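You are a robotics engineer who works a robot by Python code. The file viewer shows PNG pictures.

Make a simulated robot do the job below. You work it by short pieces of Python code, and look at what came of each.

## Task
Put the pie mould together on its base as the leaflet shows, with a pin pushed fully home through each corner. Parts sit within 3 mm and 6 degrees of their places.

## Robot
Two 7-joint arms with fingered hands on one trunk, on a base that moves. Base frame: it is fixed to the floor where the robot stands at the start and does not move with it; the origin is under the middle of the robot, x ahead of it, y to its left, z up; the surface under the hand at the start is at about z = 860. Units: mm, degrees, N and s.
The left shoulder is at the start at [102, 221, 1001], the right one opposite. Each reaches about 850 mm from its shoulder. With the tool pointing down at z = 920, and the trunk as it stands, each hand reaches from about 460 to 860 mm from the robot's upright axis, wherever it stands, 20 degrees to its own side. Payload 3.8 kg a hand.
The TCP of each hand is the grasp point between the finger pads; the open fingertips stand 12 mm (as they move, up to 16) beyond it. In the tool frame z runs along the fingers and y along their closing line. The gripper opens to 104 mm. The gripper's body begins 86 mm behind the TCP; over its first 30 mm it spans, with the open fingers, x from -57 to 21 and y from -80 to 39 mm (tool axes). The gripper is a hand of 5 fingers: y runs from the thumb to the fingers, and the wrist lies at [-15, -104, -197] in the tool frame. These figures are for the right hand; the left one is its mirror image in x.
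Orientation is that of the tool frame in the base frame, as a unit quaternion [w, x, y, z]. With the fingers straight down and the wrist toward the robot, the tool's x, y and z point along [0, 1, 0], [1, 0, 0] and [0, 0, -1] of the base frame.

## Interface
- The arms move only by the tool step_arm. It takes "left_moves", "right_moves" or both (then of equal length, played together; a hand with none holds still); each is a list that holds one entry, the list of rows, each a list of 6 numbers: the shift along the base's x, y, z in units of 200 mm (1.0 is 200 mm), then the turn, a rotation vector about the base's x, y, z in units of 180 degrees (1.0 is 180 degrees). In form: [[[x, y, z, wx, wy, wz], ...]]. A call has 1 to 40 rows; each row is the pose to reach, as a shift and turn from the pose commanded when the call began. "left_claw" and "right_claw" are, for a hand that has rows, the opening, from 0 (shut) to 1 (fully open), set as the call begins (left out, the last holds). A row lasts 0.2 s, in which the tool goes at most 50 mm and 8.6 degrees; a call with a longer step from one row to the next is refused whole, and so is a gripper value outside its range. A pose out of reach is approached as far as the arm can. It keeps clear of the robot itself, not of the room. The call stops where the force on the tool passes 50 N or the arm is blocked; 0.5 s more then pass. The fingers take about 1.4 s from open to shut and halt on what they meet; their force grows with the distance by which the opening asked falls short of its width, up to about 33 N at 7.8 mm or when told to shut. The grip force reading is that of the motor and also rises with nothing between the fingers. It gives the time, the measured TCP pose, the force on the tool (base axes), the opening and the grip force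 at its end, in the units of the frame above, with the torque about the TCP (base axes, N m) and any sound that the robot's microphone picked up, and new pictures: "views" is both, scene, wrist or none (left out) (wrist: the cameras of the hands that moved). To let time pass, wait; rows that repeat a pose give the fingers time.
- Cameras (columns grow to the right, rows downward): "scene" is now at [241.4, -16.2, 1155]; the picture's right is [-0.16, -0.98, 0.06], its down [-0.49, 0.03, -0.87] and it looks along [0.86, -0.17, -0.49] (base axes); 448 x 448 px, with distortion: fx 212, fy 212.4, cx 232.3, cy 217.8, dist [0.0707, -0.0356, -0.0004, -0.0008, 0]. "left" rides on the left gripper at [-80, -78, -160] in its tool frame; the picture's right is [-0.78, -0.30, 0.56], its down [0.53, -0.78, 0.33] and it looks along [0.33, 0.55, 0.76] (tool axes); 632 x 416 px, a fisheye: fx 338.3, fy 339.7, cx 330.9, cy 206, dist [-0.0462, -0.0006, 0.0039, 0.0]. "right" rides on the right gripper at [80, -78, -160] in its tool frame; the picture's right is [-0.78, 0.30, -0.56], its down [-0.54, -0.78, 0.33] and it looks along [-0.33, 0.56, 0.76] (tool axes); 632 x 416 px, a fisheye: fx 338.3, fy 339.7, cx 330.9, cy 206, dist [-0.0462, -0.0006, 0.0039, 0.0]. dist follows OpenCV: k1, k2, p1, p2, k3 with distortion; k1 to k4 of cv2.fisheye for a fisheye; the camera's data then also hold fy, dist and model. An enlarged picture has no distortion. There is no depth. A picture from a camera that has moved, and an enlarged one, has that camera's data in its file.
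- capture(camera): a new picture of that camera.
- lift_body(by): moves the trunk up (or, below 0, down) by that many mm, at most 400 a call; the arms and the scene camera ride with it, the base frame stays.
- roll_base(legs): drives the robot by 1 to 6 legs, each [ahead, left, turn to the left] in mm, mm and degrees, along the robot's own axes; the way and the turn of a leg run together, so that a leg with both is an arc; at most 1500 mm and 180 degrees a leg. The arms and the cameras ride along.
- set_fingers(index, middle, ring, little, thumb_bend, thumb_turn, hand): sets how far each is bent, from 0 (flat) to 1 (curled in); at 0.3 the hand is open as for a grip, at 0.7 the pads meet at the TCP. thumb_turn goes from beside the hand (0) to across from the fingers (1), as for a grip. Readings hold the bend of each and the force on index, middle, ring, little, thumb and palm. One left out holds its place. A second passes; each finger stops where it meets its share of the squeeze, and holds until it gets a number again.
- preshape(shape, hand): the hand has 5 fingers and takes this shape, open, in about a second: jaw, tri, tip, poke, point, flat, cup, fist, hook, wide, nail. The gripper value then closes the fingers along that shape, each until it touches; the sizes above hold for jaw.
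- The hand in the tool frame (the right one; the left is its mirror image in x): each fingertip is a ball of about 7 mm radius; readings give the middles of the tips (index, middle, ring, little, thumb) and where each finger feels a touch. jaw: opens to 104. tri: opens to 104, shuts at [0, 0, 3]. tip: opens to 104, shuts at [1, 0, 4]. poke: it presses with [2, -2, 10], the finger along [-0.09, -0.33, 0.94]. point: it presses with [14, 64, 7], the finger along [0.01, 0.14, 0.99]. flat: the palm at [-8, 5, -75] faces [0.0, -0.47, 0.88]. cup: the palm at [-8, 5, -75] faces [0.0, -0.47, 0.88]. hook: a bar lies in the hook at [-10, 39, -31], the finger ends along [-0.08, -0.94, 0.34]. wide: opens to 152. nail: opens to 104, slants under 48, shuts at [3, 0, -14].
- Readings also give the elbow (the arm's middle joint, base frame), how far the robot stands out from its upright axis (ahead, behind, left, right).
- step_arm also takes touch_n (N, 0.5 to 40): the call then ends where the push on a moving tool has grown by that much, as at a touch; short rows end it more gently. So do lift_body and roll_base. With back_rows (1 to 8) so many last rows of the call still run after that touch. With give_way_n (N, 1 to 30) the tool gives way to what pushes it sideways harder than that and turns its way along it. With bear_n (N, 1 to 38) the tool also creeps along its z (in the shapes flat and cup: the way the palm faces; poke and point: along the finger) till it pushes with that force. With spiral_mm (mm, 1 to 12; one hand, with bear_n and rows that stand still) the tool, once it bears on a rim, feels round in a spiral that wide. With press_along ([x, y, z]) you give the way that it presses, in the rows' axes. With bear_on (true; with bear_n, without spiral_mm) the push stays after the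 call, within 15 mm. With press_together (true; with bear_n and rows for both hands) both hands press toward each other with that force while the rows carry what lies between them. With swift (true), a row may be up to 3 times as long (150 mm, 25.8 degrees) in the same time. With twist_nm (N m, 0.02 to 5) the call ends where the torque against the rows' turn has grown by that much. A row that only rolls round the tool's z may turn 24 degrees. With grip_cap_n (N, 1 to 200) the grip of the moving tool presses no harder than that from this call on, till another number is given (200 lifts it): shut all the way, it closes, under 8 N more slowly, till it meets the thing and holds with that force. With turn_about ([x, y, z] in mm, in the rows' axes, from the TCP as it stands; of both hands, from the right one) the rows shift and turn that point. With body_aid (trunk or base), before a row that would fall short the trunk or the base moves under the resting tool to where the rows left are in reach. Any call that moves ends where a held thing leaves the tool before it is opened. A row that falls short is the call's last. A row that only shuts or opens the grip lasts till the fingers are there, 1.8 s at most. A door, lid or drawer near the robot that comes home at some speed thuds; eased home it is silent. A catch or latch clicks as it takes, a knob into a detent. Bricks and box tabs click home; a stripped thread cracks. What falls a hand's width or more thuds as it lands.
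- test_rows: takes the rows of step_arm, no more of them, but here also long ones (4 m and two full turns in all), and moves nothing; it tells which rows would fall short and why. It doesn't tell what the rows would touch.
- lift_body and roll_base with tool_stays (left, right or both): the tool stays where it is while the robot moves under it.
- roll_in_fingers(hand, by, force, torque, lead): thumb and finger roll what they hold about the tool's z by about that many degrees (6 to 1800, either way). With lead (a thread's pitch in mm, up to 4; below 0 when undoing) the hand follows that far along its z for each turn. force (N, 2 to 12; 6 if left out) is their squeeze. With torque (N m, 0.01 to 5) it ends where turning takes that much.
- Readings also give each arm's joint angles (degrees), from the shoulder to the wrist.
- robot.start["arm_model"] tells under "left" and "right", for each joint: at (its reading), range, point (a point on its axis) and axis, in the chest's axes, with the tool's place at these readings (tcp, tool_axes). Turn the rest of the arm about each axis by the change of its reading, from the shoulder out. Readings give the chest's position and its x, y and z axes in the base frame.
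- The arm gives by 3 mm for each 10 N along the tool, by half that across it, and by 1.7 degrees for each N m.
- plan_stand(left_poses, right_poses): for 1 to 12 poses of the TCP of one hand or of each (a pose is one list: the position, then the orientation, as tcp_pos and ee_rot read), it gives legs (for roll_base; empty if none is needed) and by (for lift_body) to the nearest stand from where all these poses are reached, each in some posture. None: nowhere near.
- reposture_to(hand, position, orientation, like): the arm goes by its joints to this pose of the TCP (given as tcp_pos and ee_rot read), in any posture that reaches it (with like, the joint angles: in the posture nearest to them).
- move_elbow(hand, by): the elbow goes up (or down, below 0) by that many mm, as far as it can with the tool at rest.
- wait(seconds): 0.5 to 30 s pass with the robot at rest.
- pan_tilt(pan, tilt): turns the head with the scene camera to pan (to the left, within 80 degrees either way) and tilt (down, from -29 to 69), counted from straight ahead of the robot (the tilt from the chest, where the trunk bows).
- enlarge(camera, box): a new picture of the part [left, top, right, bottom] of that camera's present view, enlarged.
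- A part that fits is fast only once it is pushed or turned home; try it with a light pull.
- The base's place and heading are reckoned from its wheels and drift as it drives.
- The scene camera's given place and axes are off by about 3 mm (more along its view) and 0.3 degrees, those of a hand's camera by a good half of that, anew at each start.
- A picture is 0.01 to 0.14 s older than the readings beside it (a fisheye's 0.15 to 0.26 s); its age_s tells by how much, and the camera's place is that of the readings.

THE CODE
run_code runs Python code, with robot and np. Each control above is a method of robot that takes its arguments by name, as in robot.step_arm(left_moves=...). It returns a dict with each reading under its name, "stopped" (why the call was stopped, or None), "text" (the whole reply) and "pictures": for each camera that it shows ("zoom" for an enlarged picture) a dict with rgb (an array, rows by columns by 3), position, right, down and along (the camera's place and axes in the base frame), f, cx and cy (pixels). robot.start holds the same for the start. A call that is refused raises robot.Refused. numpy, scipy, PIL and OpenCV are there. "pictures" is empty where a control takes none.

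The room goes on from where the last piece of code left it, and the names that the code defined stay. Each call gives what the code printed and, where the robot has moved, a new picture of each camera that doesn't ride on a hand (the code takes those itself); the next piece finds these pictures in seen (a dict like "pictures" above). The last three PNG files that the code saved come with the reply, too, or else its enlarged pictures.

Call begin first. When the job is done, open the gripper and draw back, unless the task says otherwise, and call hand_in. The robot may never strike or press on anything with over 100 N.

Request:
begin()

```text
The code runs in /workdir/runs/start0.
time_s: 0.0
left_tcp_pos: [556.1, 48.5, 1118.8]
left_ee_rot: [0.0, 0.707, 0.707, 0.0]
left_force: [-0.7, -0.5, -0.3]
left_moment: [0.02, 0.0, -0.01]
left_gripper_width: 103.6
left_finger_force: 0.0
left_shape: jaw
left_bend: [0.3, 0.3, 0.3, 0.3, 0.3, 0.97]
left_finger forces: [0.0, 0.0, 0.0, 0.0, 0.1, 0.0]
left_fingertips: [[-6.3, 58.0, 3.2], [10.4, 58.7, 4.3], [27.6, 59.8, 0.7], [43.6, 56.5, -18.9], [-0.2, -58.9, 2.0]]
left_joint angles: [124.7, 18.8, -53.9, 85.3, 65.3, -115.2, 54.4]
left_elbow: [373.0, 293.7, 1095.0]
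right_tcp_pos: [452.4, -390.0, 1104.2]
right_ee_rot: [0.0, 0.707, 0.707, 0.0]
right_force: [0.4, -0.1, 0.4]
right_moment: [0.02, 0.01, 0.0]
right_gripper_width: 103.7
right_finger_force: 0.0
right_shape: jaw
right_bend: [0.3, 0.3, 0.3, 0.3, 0.3, 0.97]
right_finger forces: [0.0, 0.1, 0.0, 0.0, 0.1, 0.0]
right_fingertips: [[6.0, 58.2, 3.6], [-11.1, 58.5, 3.3], [-28.0, 58.1, -0.3], [-43.5, 56.4, -18.9], [0.2, -58.2, 1.9]]
right_joint angles: [32.5, 106.0, 29.6, 104.1, 105.5, -91.4, 21.5]
right_elbow: [103.9, -496.9, 1100.7]
trunk travel left (down, up): [-100.0, 356.0]
robot x, y, heading: [-1.5, 0.8, 0.3]
stands out: [632.0, 317.0, 370.0, 568.0]
chest position: [63.4, -0.3, 1014.6]
chest axes: [[0.9459, 0.0, -0.3246], [0.0, 1.0, 0.0001], [0.3246, -0.0001, 0.9459]]
head pan, tilt: [-10.0, 10.6]
at 0 s; pictures: scene
```

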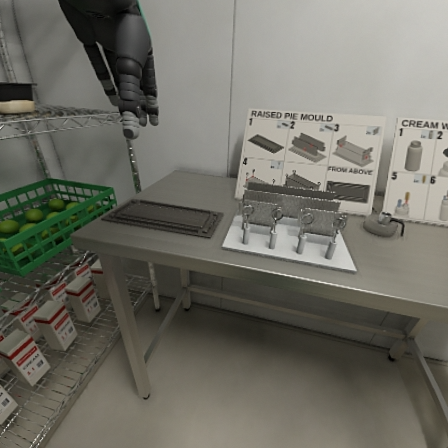

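```python
import numpy as np
from PIL import Image
print(robot.start.keys())
print(robot.start['arm_model'])
def save(p,name):
    Image.fromarray(np.asarray(p['rgb']).astype(np.uint8)).save(name)
for i,b in enumerate([[230,100,390,260],[210,165,370,285],[90,170,240,260]]):
    r=robot.enlarge(camera='scene',box=b)
    p=r['pictures']['zoom']
    print({k:v for k,v in p.items() if k!='rgb'},p['rgb'].shape)
    save(p,f'z{i}.png')
```

```text
dict_keys(['stopped', 'text', 'time_s', 'left_tcp_pos', 'left_ee_rot', 'left_force', 'left_moment', 'left_gripper_width', 'left_finger_force', 'left_shape', 'left_bend', 'left_finger forces', 'left_fingertips', 'left_joint angles', 'left_elbow', 'right_tcp_pos', 'right_ee_rot', 'right_force', 'right_moment', 'right_gripper_width', 'right_finger_force', 'right_shape', 'right_bend', 'right_finger forces', 'right_fingertips', 'right_joint angles', 'right_elbow', 'trunk travel left (down, up)', 'robot x, y, heading', 'stands out', 'chest position', 'chest axes', 'head pan, tilt', 'pictures', 'arm_model'])
{'left': {'at': [124.68, 18.85, -53.9, 85.27, 65.25, -115.17, 54.36], 'range': [[-66.0, 170.0], [-23.0, 147.0], [-147.0, 147.0], [2.0, 144.0], [-164.0, 164.0], [-115.0, 115.0], [-172.0, 172.0]], 'point': [[39.6, 152.2, 0.2], [39.6, 221.2, 0.2], [107.8, 249.5, 47.3], [263.3, 292.9, 176.2], [280.6, 227.1, 261.4], [268.1, 63.1, 412.0], [313.6, 63.1, 381.2]], 'axis': [[0.0, -1.0, 0.0001], [-0.5692, 0.0001, 0.8222], [-0.7781, -0.3231, -0.5387], [0.6164, -0.5577, -0.5559], [0.0562, 0.7354, -0.6753], [-0.4552, -0.5832, -0.6728], [-0.8281, -0.0003, 0.5605]], 'slides': [False, False, False, False, False, False, False], 'tcp': [430.8, 48.2, 259.3], 'tool_axes': [[-0.0005, 1.0, -0.0003], [0.946, 0.0006, 0.3241], [0.3241, -0.0001, -0.946]]}, 'right':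 {'at': [32.47, 106.03, 29.56, 104.08, 105.51, -91.4, 21.45], 'range': [[-66.0, 170.0], [-23.0, 147.0], [-147.0, 147.0], [2.0, 144.0], [-164.0, 164.0], [-115.0, 115.0], [-172.0, 172.0]], 'point': [[39.6, -152.0, 0.2], [39.6, -221.0, 0.2], [26.6, -305.2, 20.6], [10.5, -497.6, 93.9], [62.2, -485.8, 189.1], [173.9, -404.2, 364.1], [219.4, -404.2, 333.3]], 'axis': [[0.0, -1.0, 0.0001], [-0.8435, 0.0, -0.5371], [-0.1483, -0.9611, 0.2329], [-0.8652, 0.2402, 0.4402], [0.5007, 0.3661, 0.7844], [0.2051, -0.9306, 0.3033], [0.8285, 0.0001, -0.56]], 'slides': [False, False, False, False, False, False, False], 'tcp': [336.7, -389.2, 211.4], 'tool_axes': [[-0.0004, 1.0, -0.0003], [0.9458, 0.0004, 0.3247], [0.3247, -0.0002, -0.9458]]}}
{'position': array([ 241.4,  -16.2, 1155. ]), 'right': array([-0.1638, -0.9849,  0.0561]), 'down': array([-0.4902,  0.0319, -0.871 ]), 'along': array([ 0.8561, -0.1702, -0.4881]), 'f': 603.2, 'cx': 8.5, 'cy': 328.4, 'age_s': 0.13} (448, 448, 3)
{'position': array([ 241.4,  -16.2, 1155. ]), 'right': array([-0.1638, -0.9849,  0.0561]), 'down': array([-0.4902,  0.0319, -0.871 ]), 'along': array([ 0.8561, -0.1702, -0.4881]), 'f': 604.8, 'cx': 63.3, 'cy': 203.6, 'age_s': 0.13} (448, 448, 3)
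{'position': array([ 241.4,  -16.2, 1155. ]), 'right': array([-0.1638, -0.9849,  0.0561]), 'down': array([-0.4902,  0.0319, -0.871 ]), 'along': array([ 0.8561, -0.1702, -0.4881]), 'f': 648.5, 'cx': 424.4, 'cy': 232.4, 'age_s': 0.13} (448, 448, 3)
at 0 s; pictures: z0.png, z1.png, z2.png
```

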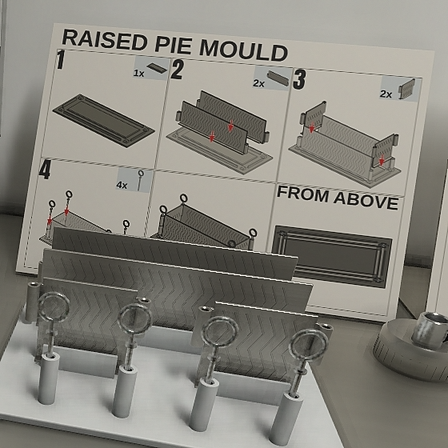

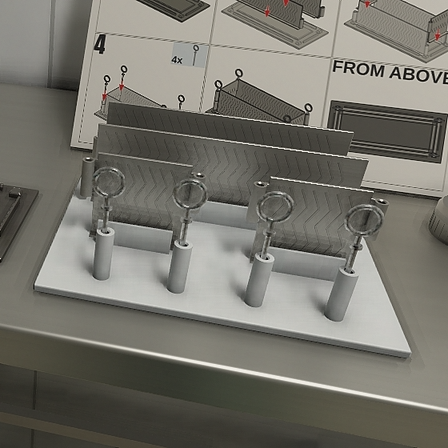

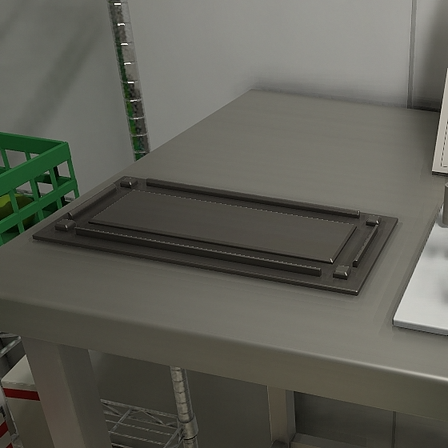

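```python
for i,b in enumerate([[283,115,333,165],[328,118,382,172],[238,150,328,200]]):
    r=robot.enlarge(camera='scene',box=b)
    p=r['pictures']['zoom']
    print({k:v for k,v in p.items() if k!='rgb'},p['rgb'].shape)
    Image.fromarray(p['rgb']).resize((p['rgb'].shape[1]*2,p['rgb'].shape[0]*2),Image.LANCZOS).save(f'z{i}.png')
```

```text
{'position': array([ 241.4,  -16.2, 1155. ]), 'right': array([-0.1638, -0.9849,  0.0561]), 'down': array([-0.4902,  0.0319, -0.871 ]), 'along': array([ 0.8561, -0.1702, -0.4881]), 'f': 1931.4, 'cx': -454.9, 'cy': 919.3, 'age_s': 0.13} (448, 448, 3)
{'position': array([ 241.4,  -16.2, 1155. ]), 'right': array([-0.1638, -0.9849,  0.0561]), 'down': array([-0.4902,  0.0319, -0.871 ]), 'along': array([ 0.8561, -0.1702, -0.4881]), 'f': 1794.9, 'cx': -790.2, 'cy': 824.4, 'age_s': 0.13} (448, 448, 3)
{'position': array([ 241.4,  -16.2, 1155. ]), 'right': array([-0.1638, -0.9849,  0.0561]), 'down': array([-0.4902,  0.0319, -0.871 ]), 'along': array([ 0.8561, -0.1702, -0.4881]), 'f': 1067.8, 'cx': -28.7, 'cy': 437.4, 'age_s': 0.13} (448, 448, 3)
at 0 s; pictures: z0.png, z1.png, z2.png
```

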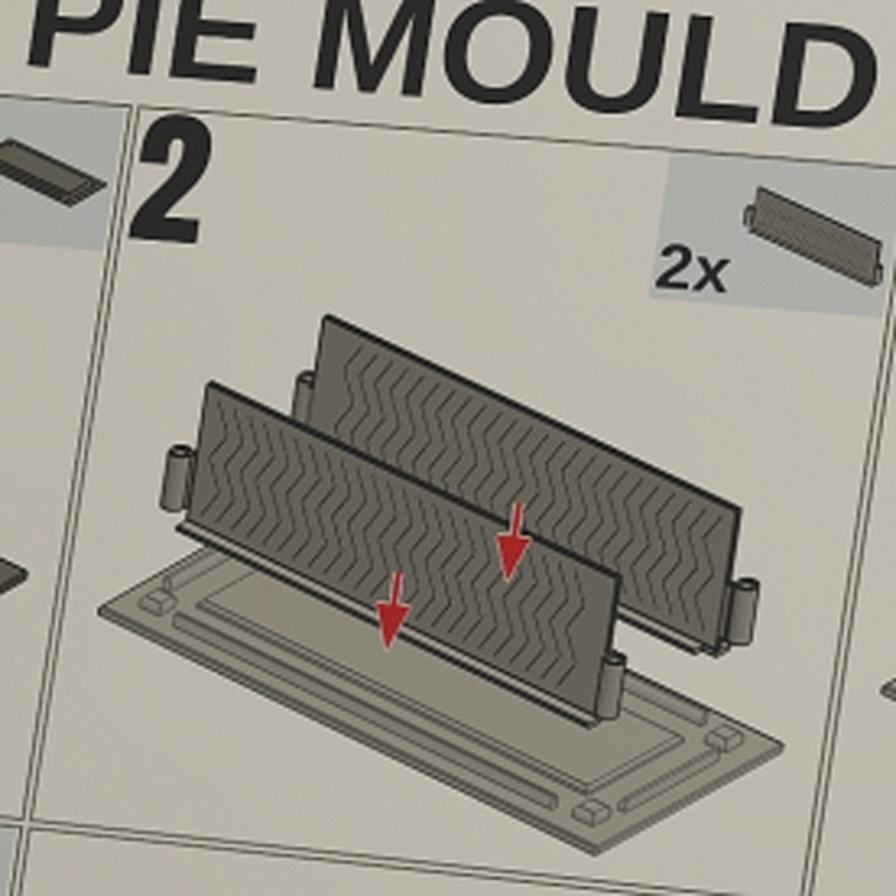

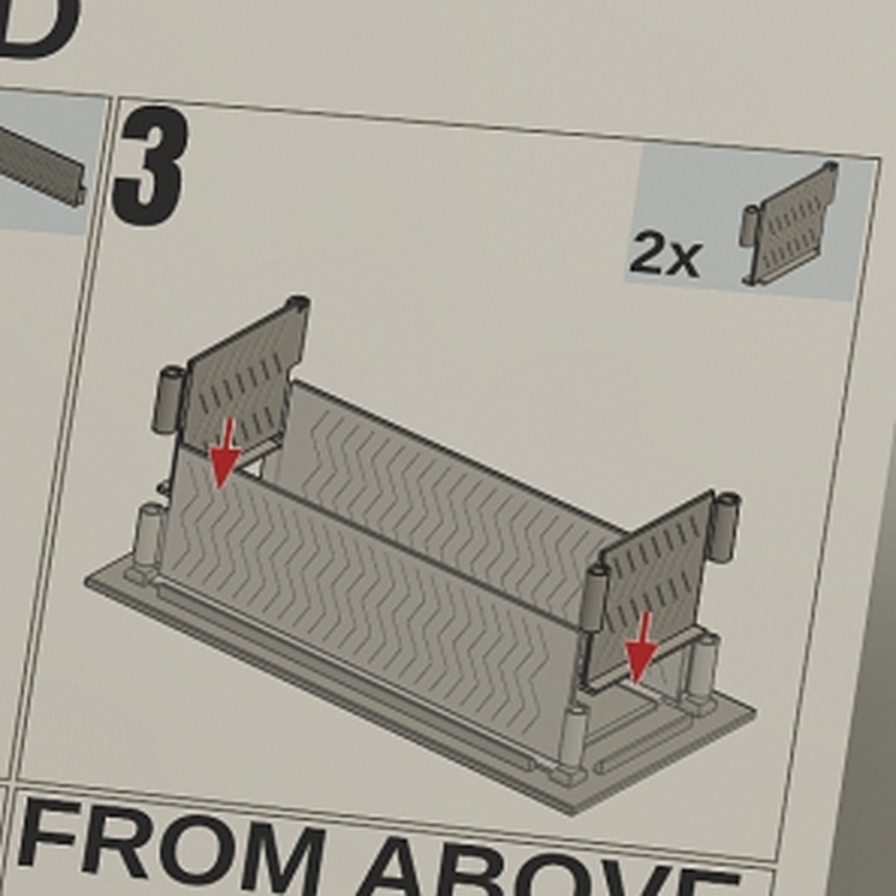

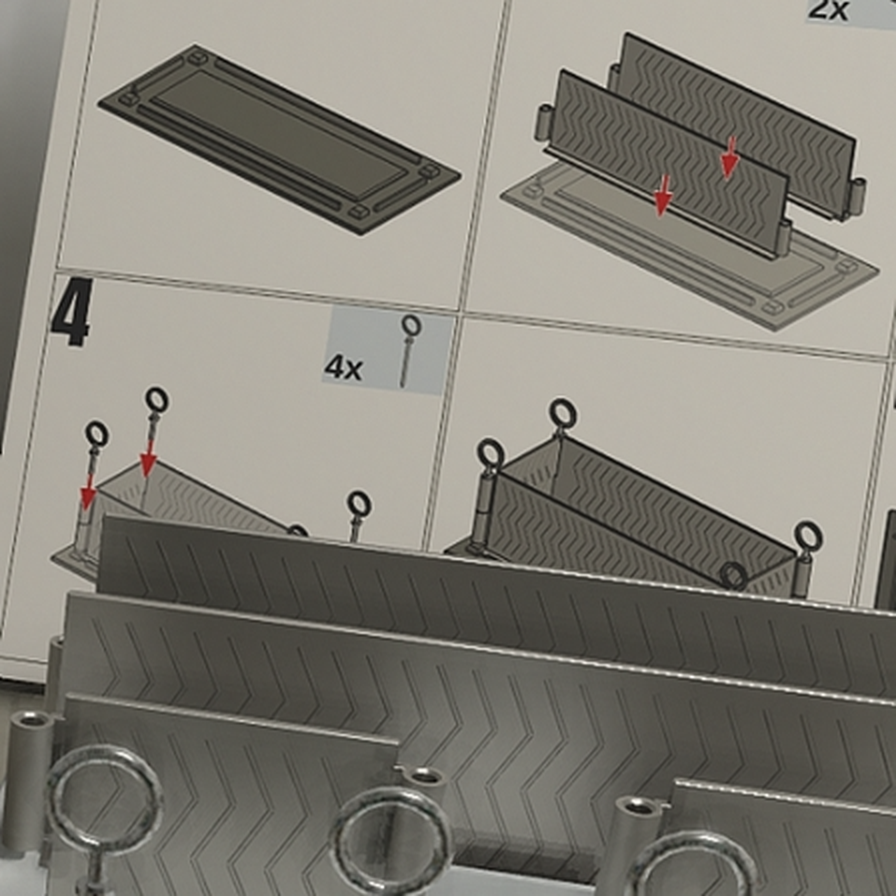

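```python
import cv2
from scipy.spatial.transform import Rotation as Rot
np.set_printoptions(precision=2,suppress=True,linewidth=160)
def ray(p,u,v):
    if 'dist' in p and p.get('dist') is not None:
        K=np.array([[p['f'],0,p['cx']],[0,p.get('fy',p['f']),p['cy']],[0,0,1.]])
        pt=np.array([[[u,v]]],float)
        d=np.array(p['dist'],float)
        if 'fish' in str(p.get('model','')): x,y=cv2.fisheye.undistortPoints(pt,K,d[:4].reshape(4,1))[0,0]
        else: x,y=cv2.undistortPoints(pt,K,d)[0,0]
    else:
        x=(u-p['cx'])/p['f']; y=(v-p['cy'])/p.get('fy',p['f'])
    r=x*np.array(p['right'])+y*np.array(p['down'])+np.array(p['along'])
    return np.array(p['position'],float), r/np.linalg.norm(r)
def atz(p,u,v,z):
    o,r=ray(p,u,v); return o+r*(z-o[2])/r[2]
def proj(p,X):
    X=np.atleast_2d(np.array(X,float))-np.array(p['position'])
    c=np.stack([X@p['right'],X@p['down'],X@p['along']],1)
    if 'dist' in p and p.get('dist') is not None:
        K=np.array([[p['f'],0,p['cx']],[0,p.get('fy',p['f']),p['cy']],[0,0,1.]])
        d=np.array(p['dist'],float)
        if 'fish' in str(p.get('model','')): return cv2.fisheye.projectPoints(c[None],np.zeros(3),np.zeros(3),K,d[:4].reshape(4,1))[0].reshape(-1,2)
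        return cv2.projectPoints(c,np.zeros(3),np.zeros(3),K,d)[0].reshape(-1,2)
    return np.stack([c[:,0]/c[:,2]*p['f']+p['cx'],c[:,1]/c[:,2]*p.get('fy',p['f'])+p['cy']],1)
def tri(obs):
    A=np.zeros((3,3));b=np.zeros(3);R=[]
    for p,u,v in obs:
        o,r=ray(p,u,v);M=np.eye(3)-np.outer(r,r);A+=M;b+=M@o;R.append((o,M))
    X=np.linalg.solve(A,b)
    return X,[round(float(np.linalg.norm(M@(X-o))),2) for o,M in R]
def show(p,name,s=2):
    im=Image.fromarray(p['rgb']); im.resize((int(im.width*s),int(im.height*s)),Image.LANCZOS).save(name)
def zoom(cam,box):
    return robot.enlarge(camera=cam,box=[int(round(b)) for b in box])['pictures']['zoom']
def cap(cam): return robot.capture(camera=cam)['pictures'][cam]
S0=robot.start['pictures']['scene']
print({k:v for k,v in S0.items() if k!='rgb'})
for n,(u,v) in dict(b1=(102,218),b2=(210,238),b3=(223,213),b4=(132,199),r1=(222,247),r2=(356,272),l1=(235,199),l2=(371,215)).items():
    print(n,atz(S0,u,v,862))
show(zoom('scene',[320,160,380,215]),'z0.png')
pl=cap('left');pr=cap('right')
print({k:v for k,v in pl.items() if k!='rgb'})
show(pl,'z1.png',1.5);show(pr,'z2.png',1.5)
```

```text
{'position': array([ 241.4,  -16.2, 1155. ]), 'right': array([-0.16, -0.98,  0.06]), 'down': array([-0.49,  0.03, -0.87]), 'along': array([ 0.86, -0.17, -0.49]), 'f': 212.0, 'cx': 232.3, 'cy': 217.8, 'fy': 212.4, 'dist': array([ 0.07, -0.04, -0.  , -0.  ,  0.  ]), 'model': 'radial', 'age_s': 0.13}
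b1 [776.14 220.3  862.  ]
b2 [661.43 -48.58 862.  ]
b3 [785.46 -95.68 862.  ]
b4 [893.19 174.94 862.  ]
r1 [623.85 -72.87 862.  ]
r2 [ 519.62 -331.61  862.  ]
l1 [ 882.16 -148.7   862.  ]
l2 [ 744.55 -548.57  862.  ]
{'position': array([ 479.8,  -32. , 1279.7]), 'right': array([-0.3 , -0.78, -0.56]), 'down': array([-0.78,  0.54, -0.33]), 'along': array([ 0.56,  0.33, -0.76]), 'f': 338.3, 'cx': 330.9, 'cy': 206.0, 'fy': 339.7, 'dist': array([-0.05, -0.  ,  0.  ,  0.  ]), 'model': 'fisheye', 'age_s': 0.207}
at 0 s; pictures: z0.png, z1.png, z2.png
```

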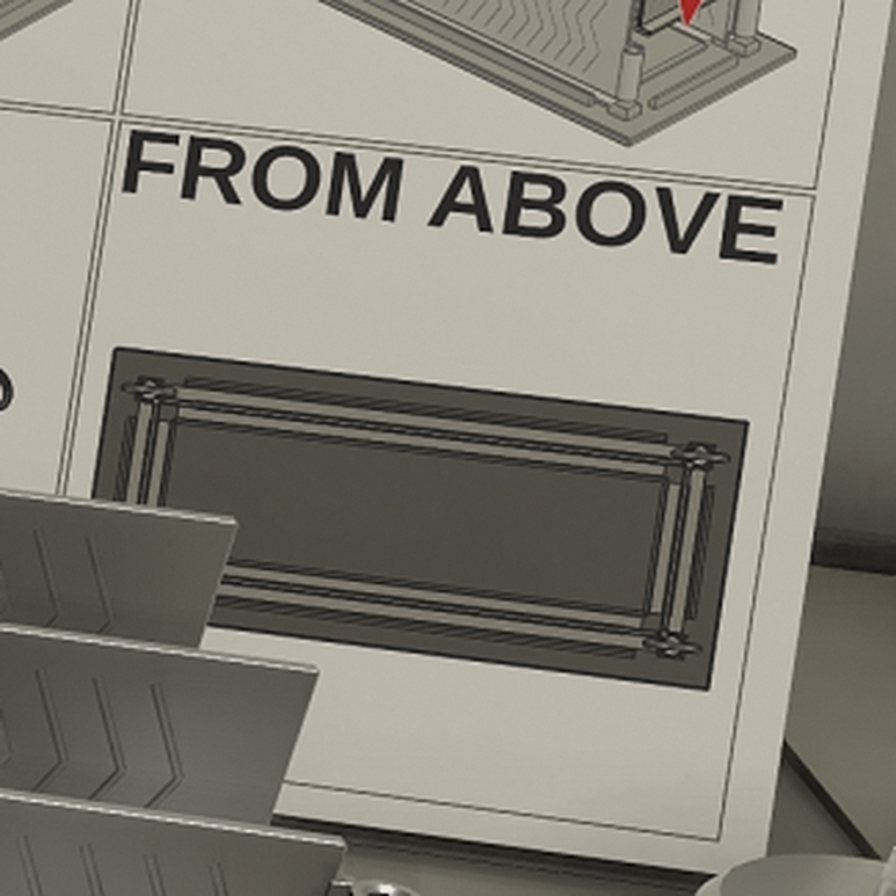

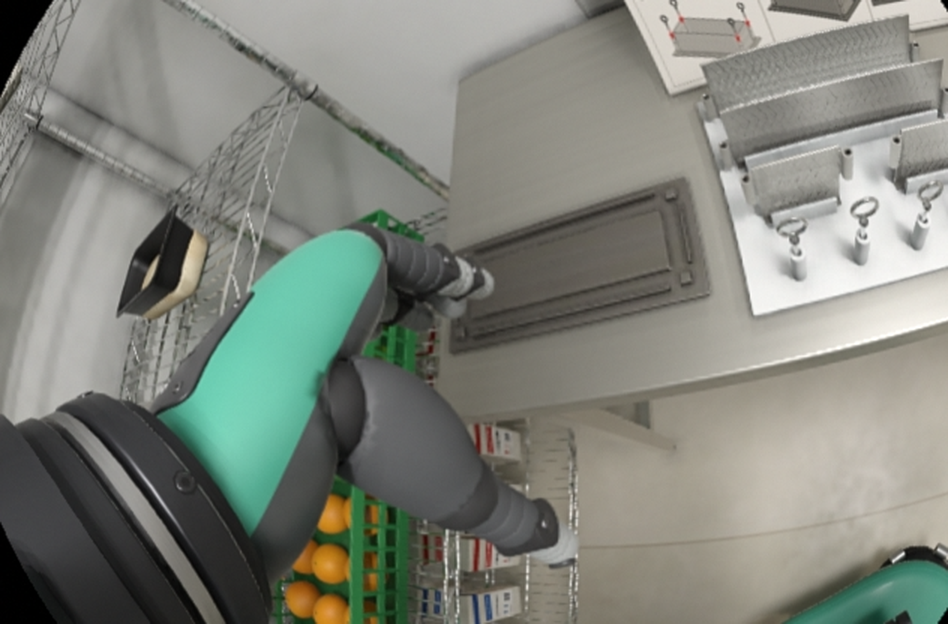

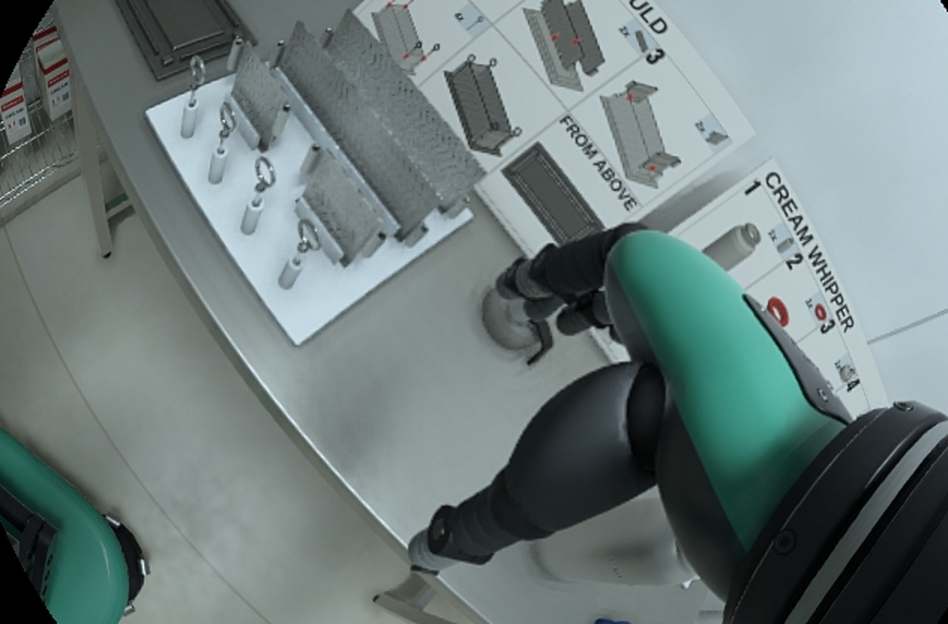

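```python
Z={}
Z['l_base']=zoom('left',[290,90,490,260]);show(Z['l_base'],'z0.png')
Z['l_rack']=zoom('left',[450,10,632,210]);show(Z['l_rack'],'z1.png')
Z['r_rack']=zoom('right',[90,0,330,240]);show(Z['r_rack'],'z2.png')
for k,p in Z.items(): print(k,{k:v for k,v in p.items() if k!='rgb'},p['rgb'].shape)
```

```text
l_base {'position': array([ 479.8,  -32. , 1279.7]), 'right': array([-0.3 , -0.78, -0.56]), 'down': array([-0.78,  0.54, -0.33]), 'along': array([ 0.56,  0.33, -0.76]), 'f': 943.7, 'cx': 120.0, 'cy': 418.7, 'age_s': 0.207} (632, 632, 3)
l_rack {'position': array([ 479.8,  -32. , 1279.7]), 'right': array([-0.3 , -0.78, -0.56]), 'down': array([-0.78,  0.54, -0.33]), 'along': array([ 0.56,  0.33, -0.76]), 'f': 466.7, 'cx': -172.6, 'cy': 572.5, 'age_s': 0.207} (632, 632, 3)
r_rack {'position': array([ 373.9, -310.4, 1263.6]), 'right': array([ 0.3 , -0.78,  0.56]), 'down': array([-0.78, -0.54, -0.33]), 'along': array([ 0.56, -0.33, -0.76]), 'f': 563.6, 'cx': 633.3, 'cy': 549.9, 'age_s': 0.186} (632, 632, 3)
at 0 s; pictures: z0.png, z1.png, z2.png
```

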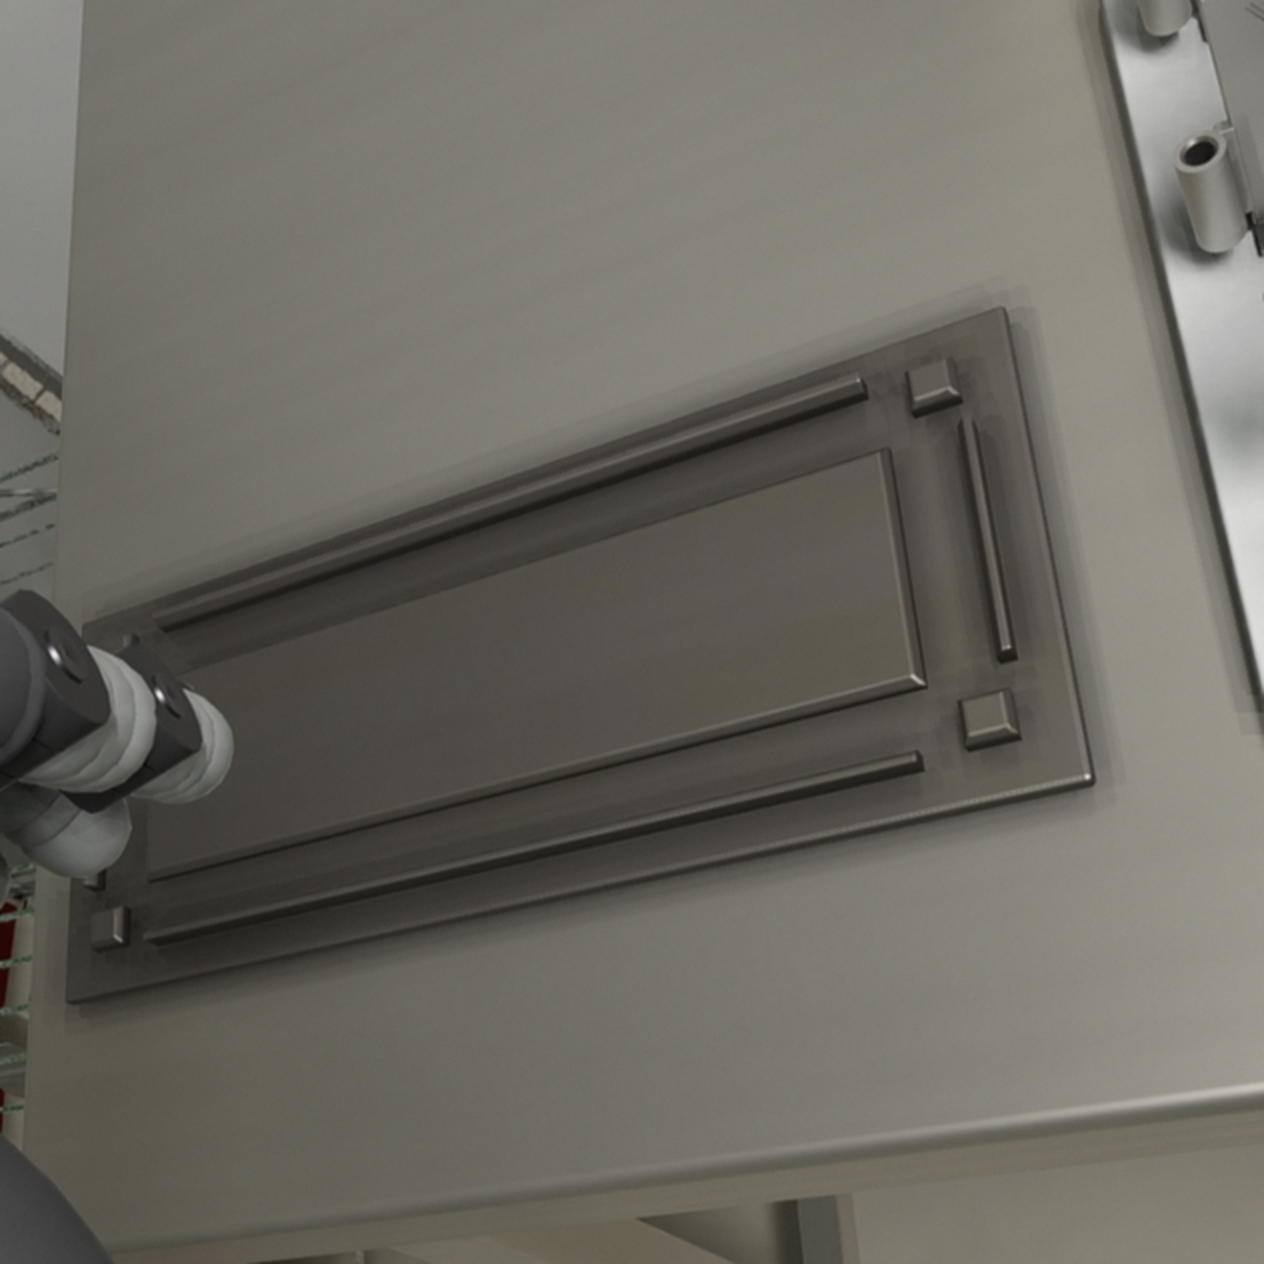

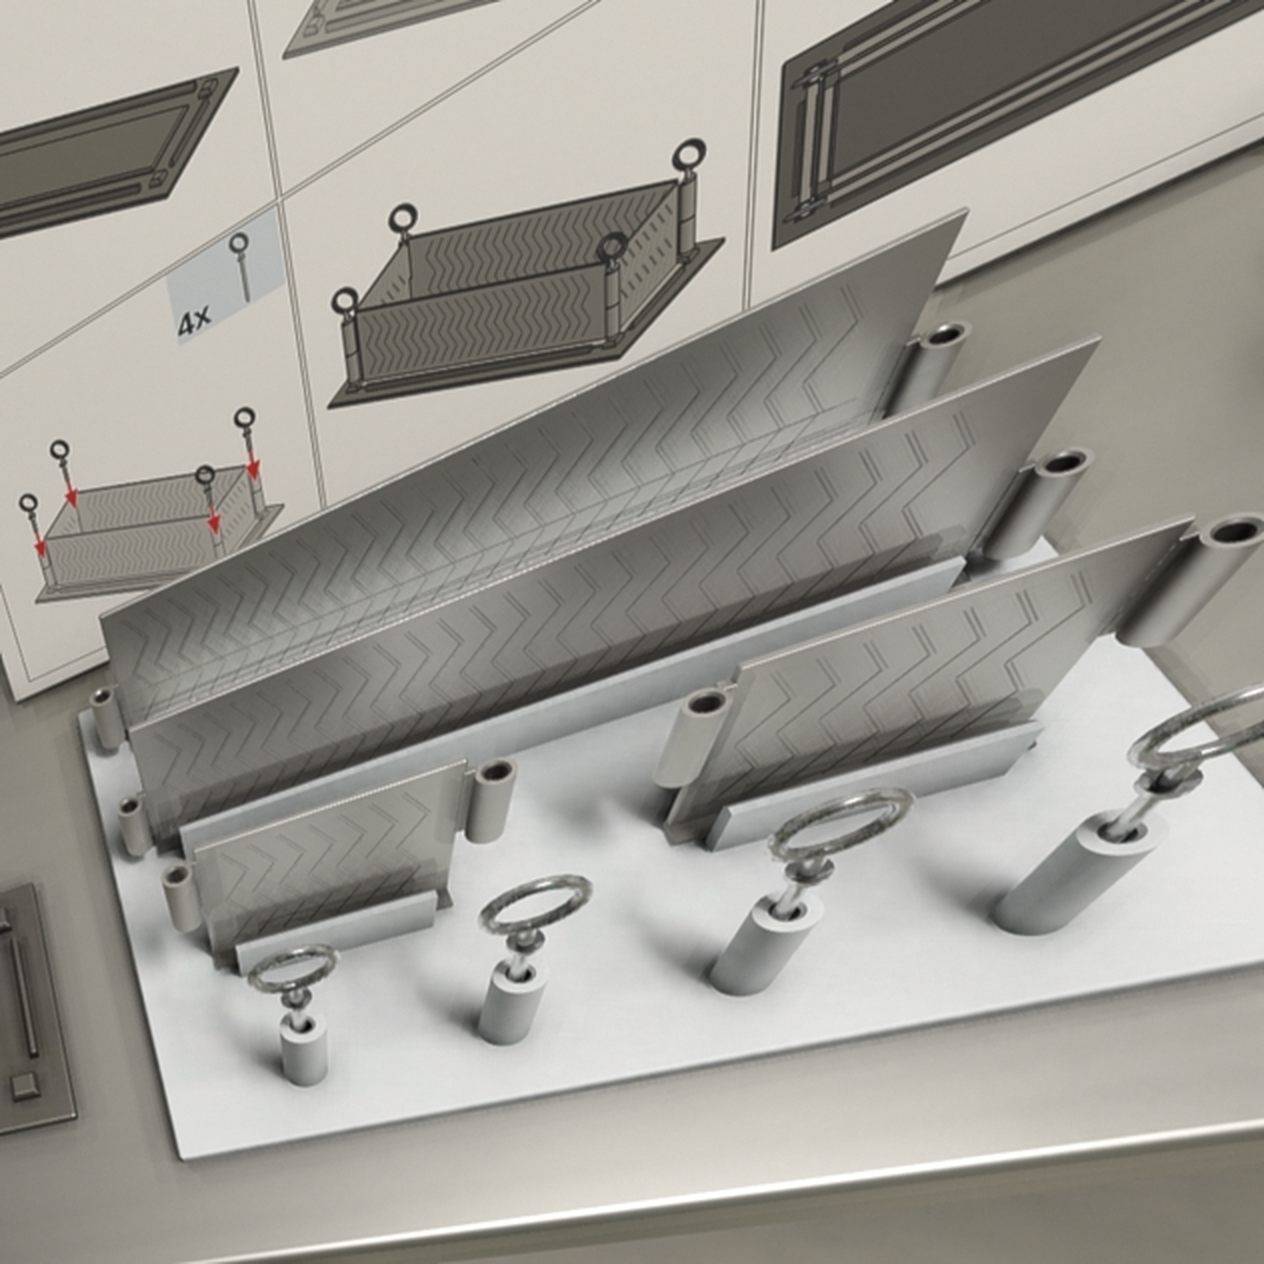

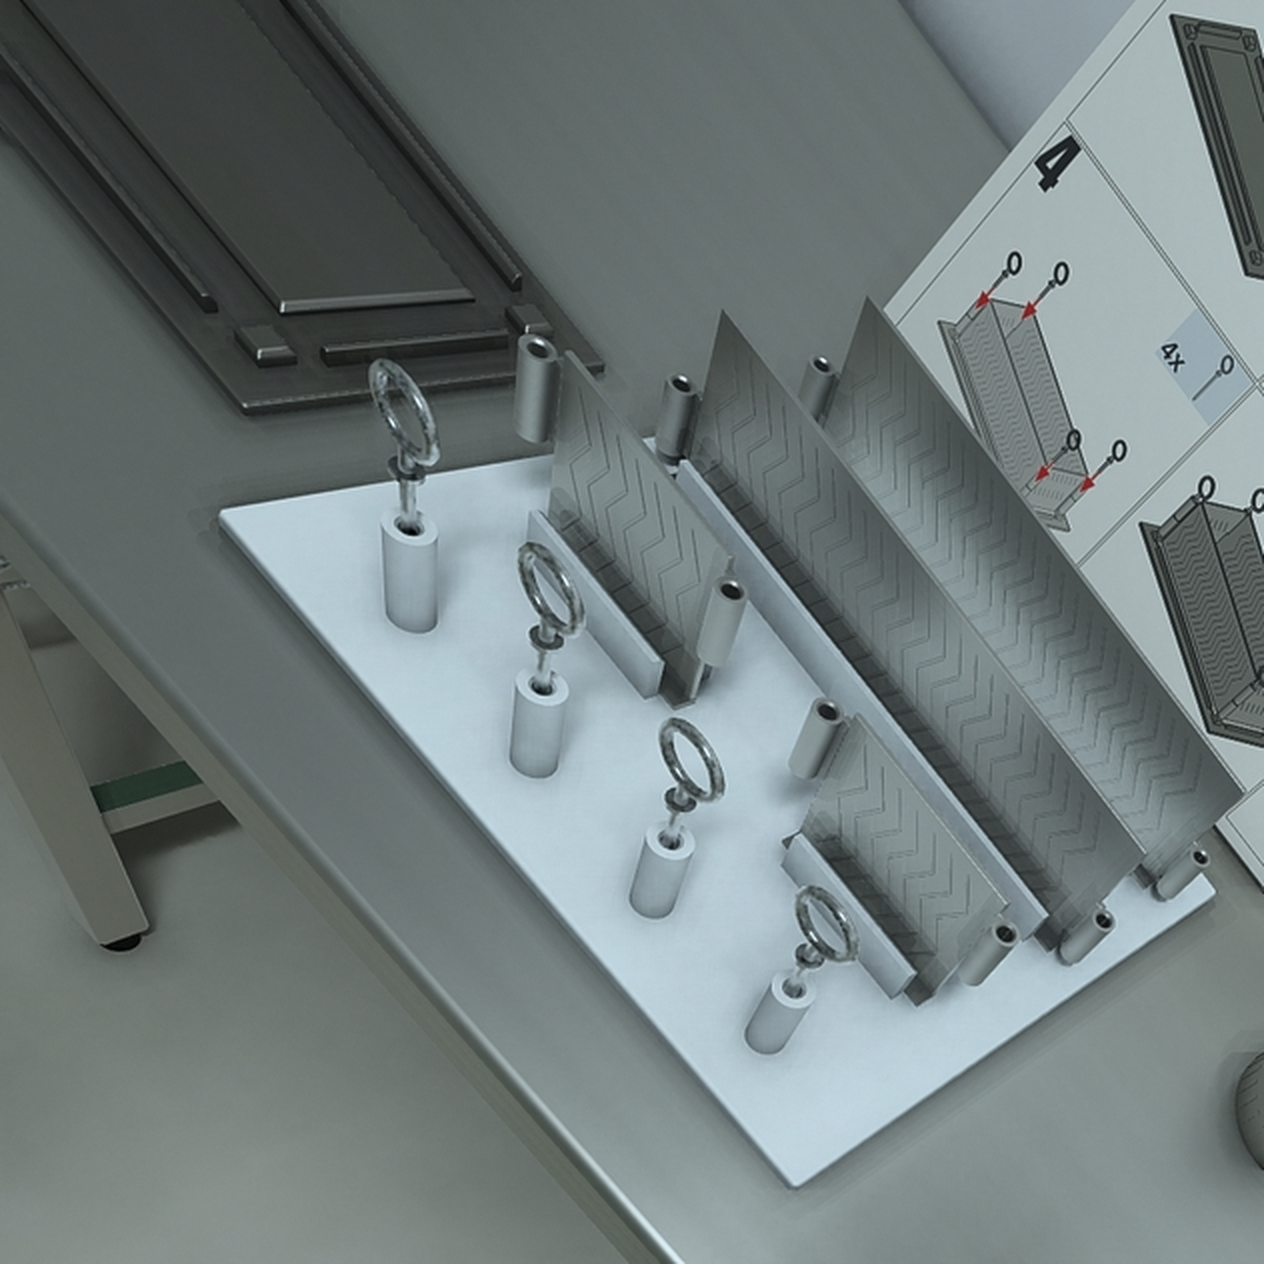

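```python
def px(U,s=2): return (np.array(U,float)+0.5)/s-0.5
F={'H1':((302,1024),(410,527)),'H2':((519,975),(542,686)),'H3':((789,910),(671,840)),'H4':((1122,832),(795,989)),
'R1':((294,968),(404,413)),'R2':((536,903),(551,589)),'R3':((842,825),(691,760)),
'Ak1':((177,876),(538,347)),'Ak2':((496,771),(731,590)),'Ac1':((193,846),(567,352)),'Ac2':((467,761),(733,558)),
'Bk1':((708,704),(827,710)),'Bk2':((1233,532),(1006,934)),'Bc1':((742,665),(857,714)),'Bc2':((1192,518),(1008,905)),
'L1k1':((129,805),(681,383)),'L1k2':((1065,462),(1104,920)),'L1c1':((131,728),(723,311)),'L1c2':((1100,337),(1146,857)),
'L2k1':((102,696),(822,364)),'L2k2':((945,333),(1200,857)),'L2c1':((101,617),(867,296)),'L2c2':((967,209),(1244,793)),
'rack1':((182,1157),(221,511)),'base_fr':((76,1114),(245,405)),'base_br':((33,884),(603,364)),'pad_fr':((25,1083),(259,338))}
W={}
for k,(a,b) in F.items():
    W[k],e=tri([(Z['l_rack'],*px(a)),(Z['r_rack'],*px(b))]);print(k,W[k],e)
d=W['L1c1']-W['L1c2'];print(np.degrees(np.arctan2(-d[0],d[1])))
th=np.arctan2(-d[0],d[1])
ex=np.array([np.cos(th),np.sin(th),0]);ey=np.array([-np.sin(th),np.cos(th),0])
for k,X in W.items(): print(k,np.array([X@ex,X@ey,X[2]]))
for k,U in dict(fr=(1089,777),br=(1002,309),fl=(68,1000),bl=(84,623)).items():
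    X=atz(Z['l_base'],*px(U),863);print(k,X,X@ex,X@ey)
```

```text
H1 [ 631.67 -124.07  905.06] [1.74, 1.74]
H2 [ 609.56 -180.19  904.23] [1.37, 1.37]
H3 [ 587.33 -237.34  904.52] [1.43, 1.43]
H4 [ 565.54 -294.29  903.19] [1.32, 1.32]
R1 [ 632.04 -122.97  948.73] [1.61, 1.61]
R2 [ 610.38 -179.39  948.77] [1.5, 1.5]
R3 [ 587.93 -235.86  948.37] [1.17, 1.17]
Ak1 [ 693.8  -120.47  938.64] [0.88, 0.88]
Ak2 [ 660.91 -207.13  937.16] [1.29, 1.29]
Ac1 [ 696.   -129.03  944.22] [2.09, 2.09]
Ac2 [ 667.34 -202.39  942.49] [0.75, 0.75]
Bk1 [ 642.8  -252.24  937.2 ] [1.02, 1.02]
Bk2 [ 610.33 -340.19  934.68] [1.24, 1.24]
Bc1 [ 644.74 -260.93  942.9 ] [1.38, 1.38]
Bc2 [ 616.59 -335.12  940.55] [1.1, 1.1]
L1k1 [ 758.48 -135.07  904.76] [1.43, 1.43]
L1k2 [ 667.21 -373.17  901.83] [1.16, 1.16]
L1c1 [ 759.62 -143.82  944.02] [1.86, 1.86]
L1c2 [ 674.35 -369.28  939.92] [1.6, 1.6]
L2k1 [ 819.53 -159.1   904.65] [1.11, 1.11]
L2k2 [ 728.73 -397.14  901.97] [1.55, 1.55]
L2c1 [ 820.19 -167.23  944.14] [1.29, 1.29]
L2c2 [ 735.24 -392.24  941.42] [1.46, 1.46]
rack1 [624.73 -68.94 862.9 ] [1.8, 1.8]
base_fr [665.62 -45.55 861.82] [1.76, 1.76]
base_br [784.76 -92.41 861.46] [1.26, 1.26]
pad_fr [687.5  -35.17 869.16] [2.42, 2.42]
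-20.717529583397283
H1 [634.71 107.41 905.06]
H2 [633.89  47.1  904.23]
H3 [633.31 -14.22 904.52]
H4 [633.08 -75.2  903.19]
R1 [634.67 108.58 948.73]
R2 [634.37  48.14 948.77]
R3 [633.35 -12.62 948.37]
Ak1 [691.55 132.76 938.64]
Ak2 [691.44  40.07 937.16]
Ac1 [696.64 125.53 944.22]
Ac2 [695.79  46.78 942.49]
Bk1 [690.46  -8.53 937.2 ]
Bk2 [ 691.21 -102.28  934.68]
Bc1 [695.36 -15.97 942.9 ]
Bc2 [695.28 -95.32 940.55]
L1k1 [757.21 141.98 904.76]
L1k2 [ 756.08 -113.01  901.83]
L1c1 [761.38 134.2  944.02]
L1c2 [ 761.38 -106.85  939.92]
L2k1 [822.82 141.1  904.65]
L2k2 [ 822.1  -113.67  901.97]
L2c1 [826.32 133.74 944.14]
L2c2 [ 826.46 -106.77  941.42]
rack1 [608.72 156.52 862.9 ]
base_fr [638.69 192.86 861.82]
base_br [766.7  191.19 861.46]
pad_fr [655.49 210.31 869.16]
fr [666.6  -45.42 863.  ] 639.5587701569831 193.3307168390105
br [785.53 -92.31 863.  ] 767.392125264729 191.54689887653137
fl [771.45 222.36 863.  ] 642.9072928021185 480.8879163311026
bl [892.03 175.71 863.  ] 772.1829221685456 479.91638621393275
at 0 s; pictures: none, as the robot has not moved
```

```python
from scipy.optimize import least_squares
AM=robot.start['arm_model']
def rv(a,t):
    a=np.array(a,float);a=a/np.linalg.norm(a);K=np.array([[0,-a[2],a[1]],[a[2],0,-a[0]],[-a[1],a[0],0]])
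    return np.eye(3)+np.sin(t)*K+(1-np.cos(t))*K@K
def fk(h,q,full=False):
    m=AM[h];R=np.eye(3);t=np.zeros(3);pts=[]
    for i in range(7):
        p=np.array(m['point'][i]);pts.append(R@p+t)
        Ri=rv(m['axis'][i],np.radians(q[i]-m['at'][i]));t=R@(p-Ri@p)+t;R=R@Ri
    P=R@np.array(m['tcp'])+t;A=R@np.array(m['tool_axes']).T
    return (P,A,pts) if full else (P,A)
def Rdown(yaw):  # tool frame, fingers down, tool y along yaw (deg, base frame)
    a=np.radians(yaw);y=np.array([np.cos(a),np.sin(a),0]);z=np.array([0,0,-1.]);return np.stack([np.cross(y,z),y,z],1)
def q2R(q): return Rot.from_quat([q[1],q[2],q[3],q[0]]).as_matrix()
def R2q(R): x,y,z,w=Rot.from_matrix(R).as_quat();return [float(w),float(x),float(y),float(z)]
print(Rdown(0),q2R(robot.start['left_ee_rot']))
def ik(h,P,R,cp,cA,n=6,q0=None,seed=0):
    Pc=cA.T@(P-cp);Rc=cA.T@R;rg=np.array(AM[h]['range']);lo=rg[:,0]+3;hi=rg[:,1]-3
    rs=np.random.RandomState(seed);best=None
    for k in range(n):
        s=np.clip(q0 if (q0 is not None and k==0) else (np.array(AM[h]['at']) if k==0 else rs.uniform(lo,hi)),lo+.1,hi-.1)
        def f(q):
            p,A=fk(h,q);return np.r_[p-Pc,300*Rot.from_matrix(A@Rc.T).as_rotvec()]
        r=least_squares(f,s,bounds=(lo,hi),max_nfev=60);e=np.linalg.norm(r.fun)
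        if best is None or e<best[0]: best=(e,r.x)
        if e<0.5: break
    return best
cp=np.array(robot.start['chest position']);cA=np.array(robot.start['chest axes']).T
import time;t0=time.time()
for up in [0,150,300]:
  for P in [(550,-100,930),(550,100,930),(650,0,930),(650,-250,930)]:
    print(up,P,[y for y in range(-180,180,30) if ik('right',np.array(P,float),Rdown(y),cp+[0,0,up],cA,n=3)[0]<1],round(time.time()-t0))
```

```text
[[-0.  1.  0.]
 [ 1.  0.  0.]
 [ 0.  0. -1.]] [[ 0.  1.  0.]
 [ 1.  0.  0.]
 [ 0.  0. -1.]]
0 (550, -100, 930) [-30, 0, 30, 60, 90, 120, 150] 6
0 (550, 100, 930) [0, 60, 90] 13
0 (650, 0, 930) [-60, 0, 30, 60] 19
0 (650, -250, 930) [-90, -60, -30, 0, 30, 60, 90] 25
150 (550, -100, 930) [-180, -60, -30, 0, 30, 60, 90, 120, 150] 30
150 (550, 100, 930) [-60, -30, 0, 60, 90, 120, 150] 38
150 (650, 0, 930) [-60, -30, 0, 30, 60, 90] 45
150 (650, -250, 930) [-90, -60, -30, 0, 30, 60, 90] 51
300 (550, -100, 930) [-180, -150, -90, -60, -30, 0, 30, 60, 90, 120, 150] 55
300 (550, 100, 930) [-60, -30, 0, 30, 60, 90, 120] 62
300 (650, 0, 930) [-60, -30, 0, 30, 60, 90] 68
300 (650, -250, 930) [-120, -90, -60, -30, 0, 30, 60, 90] 74
at 0 s; pictures: none, as the robot has not moved
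```

```python
ps=[]
for pan,tilt in [(45,20),(0,50),(-55,25)]:
    r=robot.pan_tilt(pan=pan,tilt=tilt);ps.append(r['pictures']['scene'])
for i,p in enumerate(ps): show(p,f'z{i}.png',2)
for U in [(300,1228),(1200,1100)]:
    X=atz(Z['l_base'],*px(U),860);print(X,X@ex,X@ey)
for U in [(60,560),(75,100)]:
    X=atz(Z['l_base'],*px(U),860);print(X,X@ex,X@ey)
```

```text
[671.38 176.09 860.  ] 565.6748110947279 402.2094215203947
[594.61 -26.72 860.  ] 565.6093554048751 185.3552485937626
[925.38 177.9  860.  ] 802.6102270654638 493.7576495128087
[1118.95  107.05  860.  ] 1008.7237884552883 495.96628441914424
at 5 s; pictures: scene, z0.png, z1.png, z2.png
```

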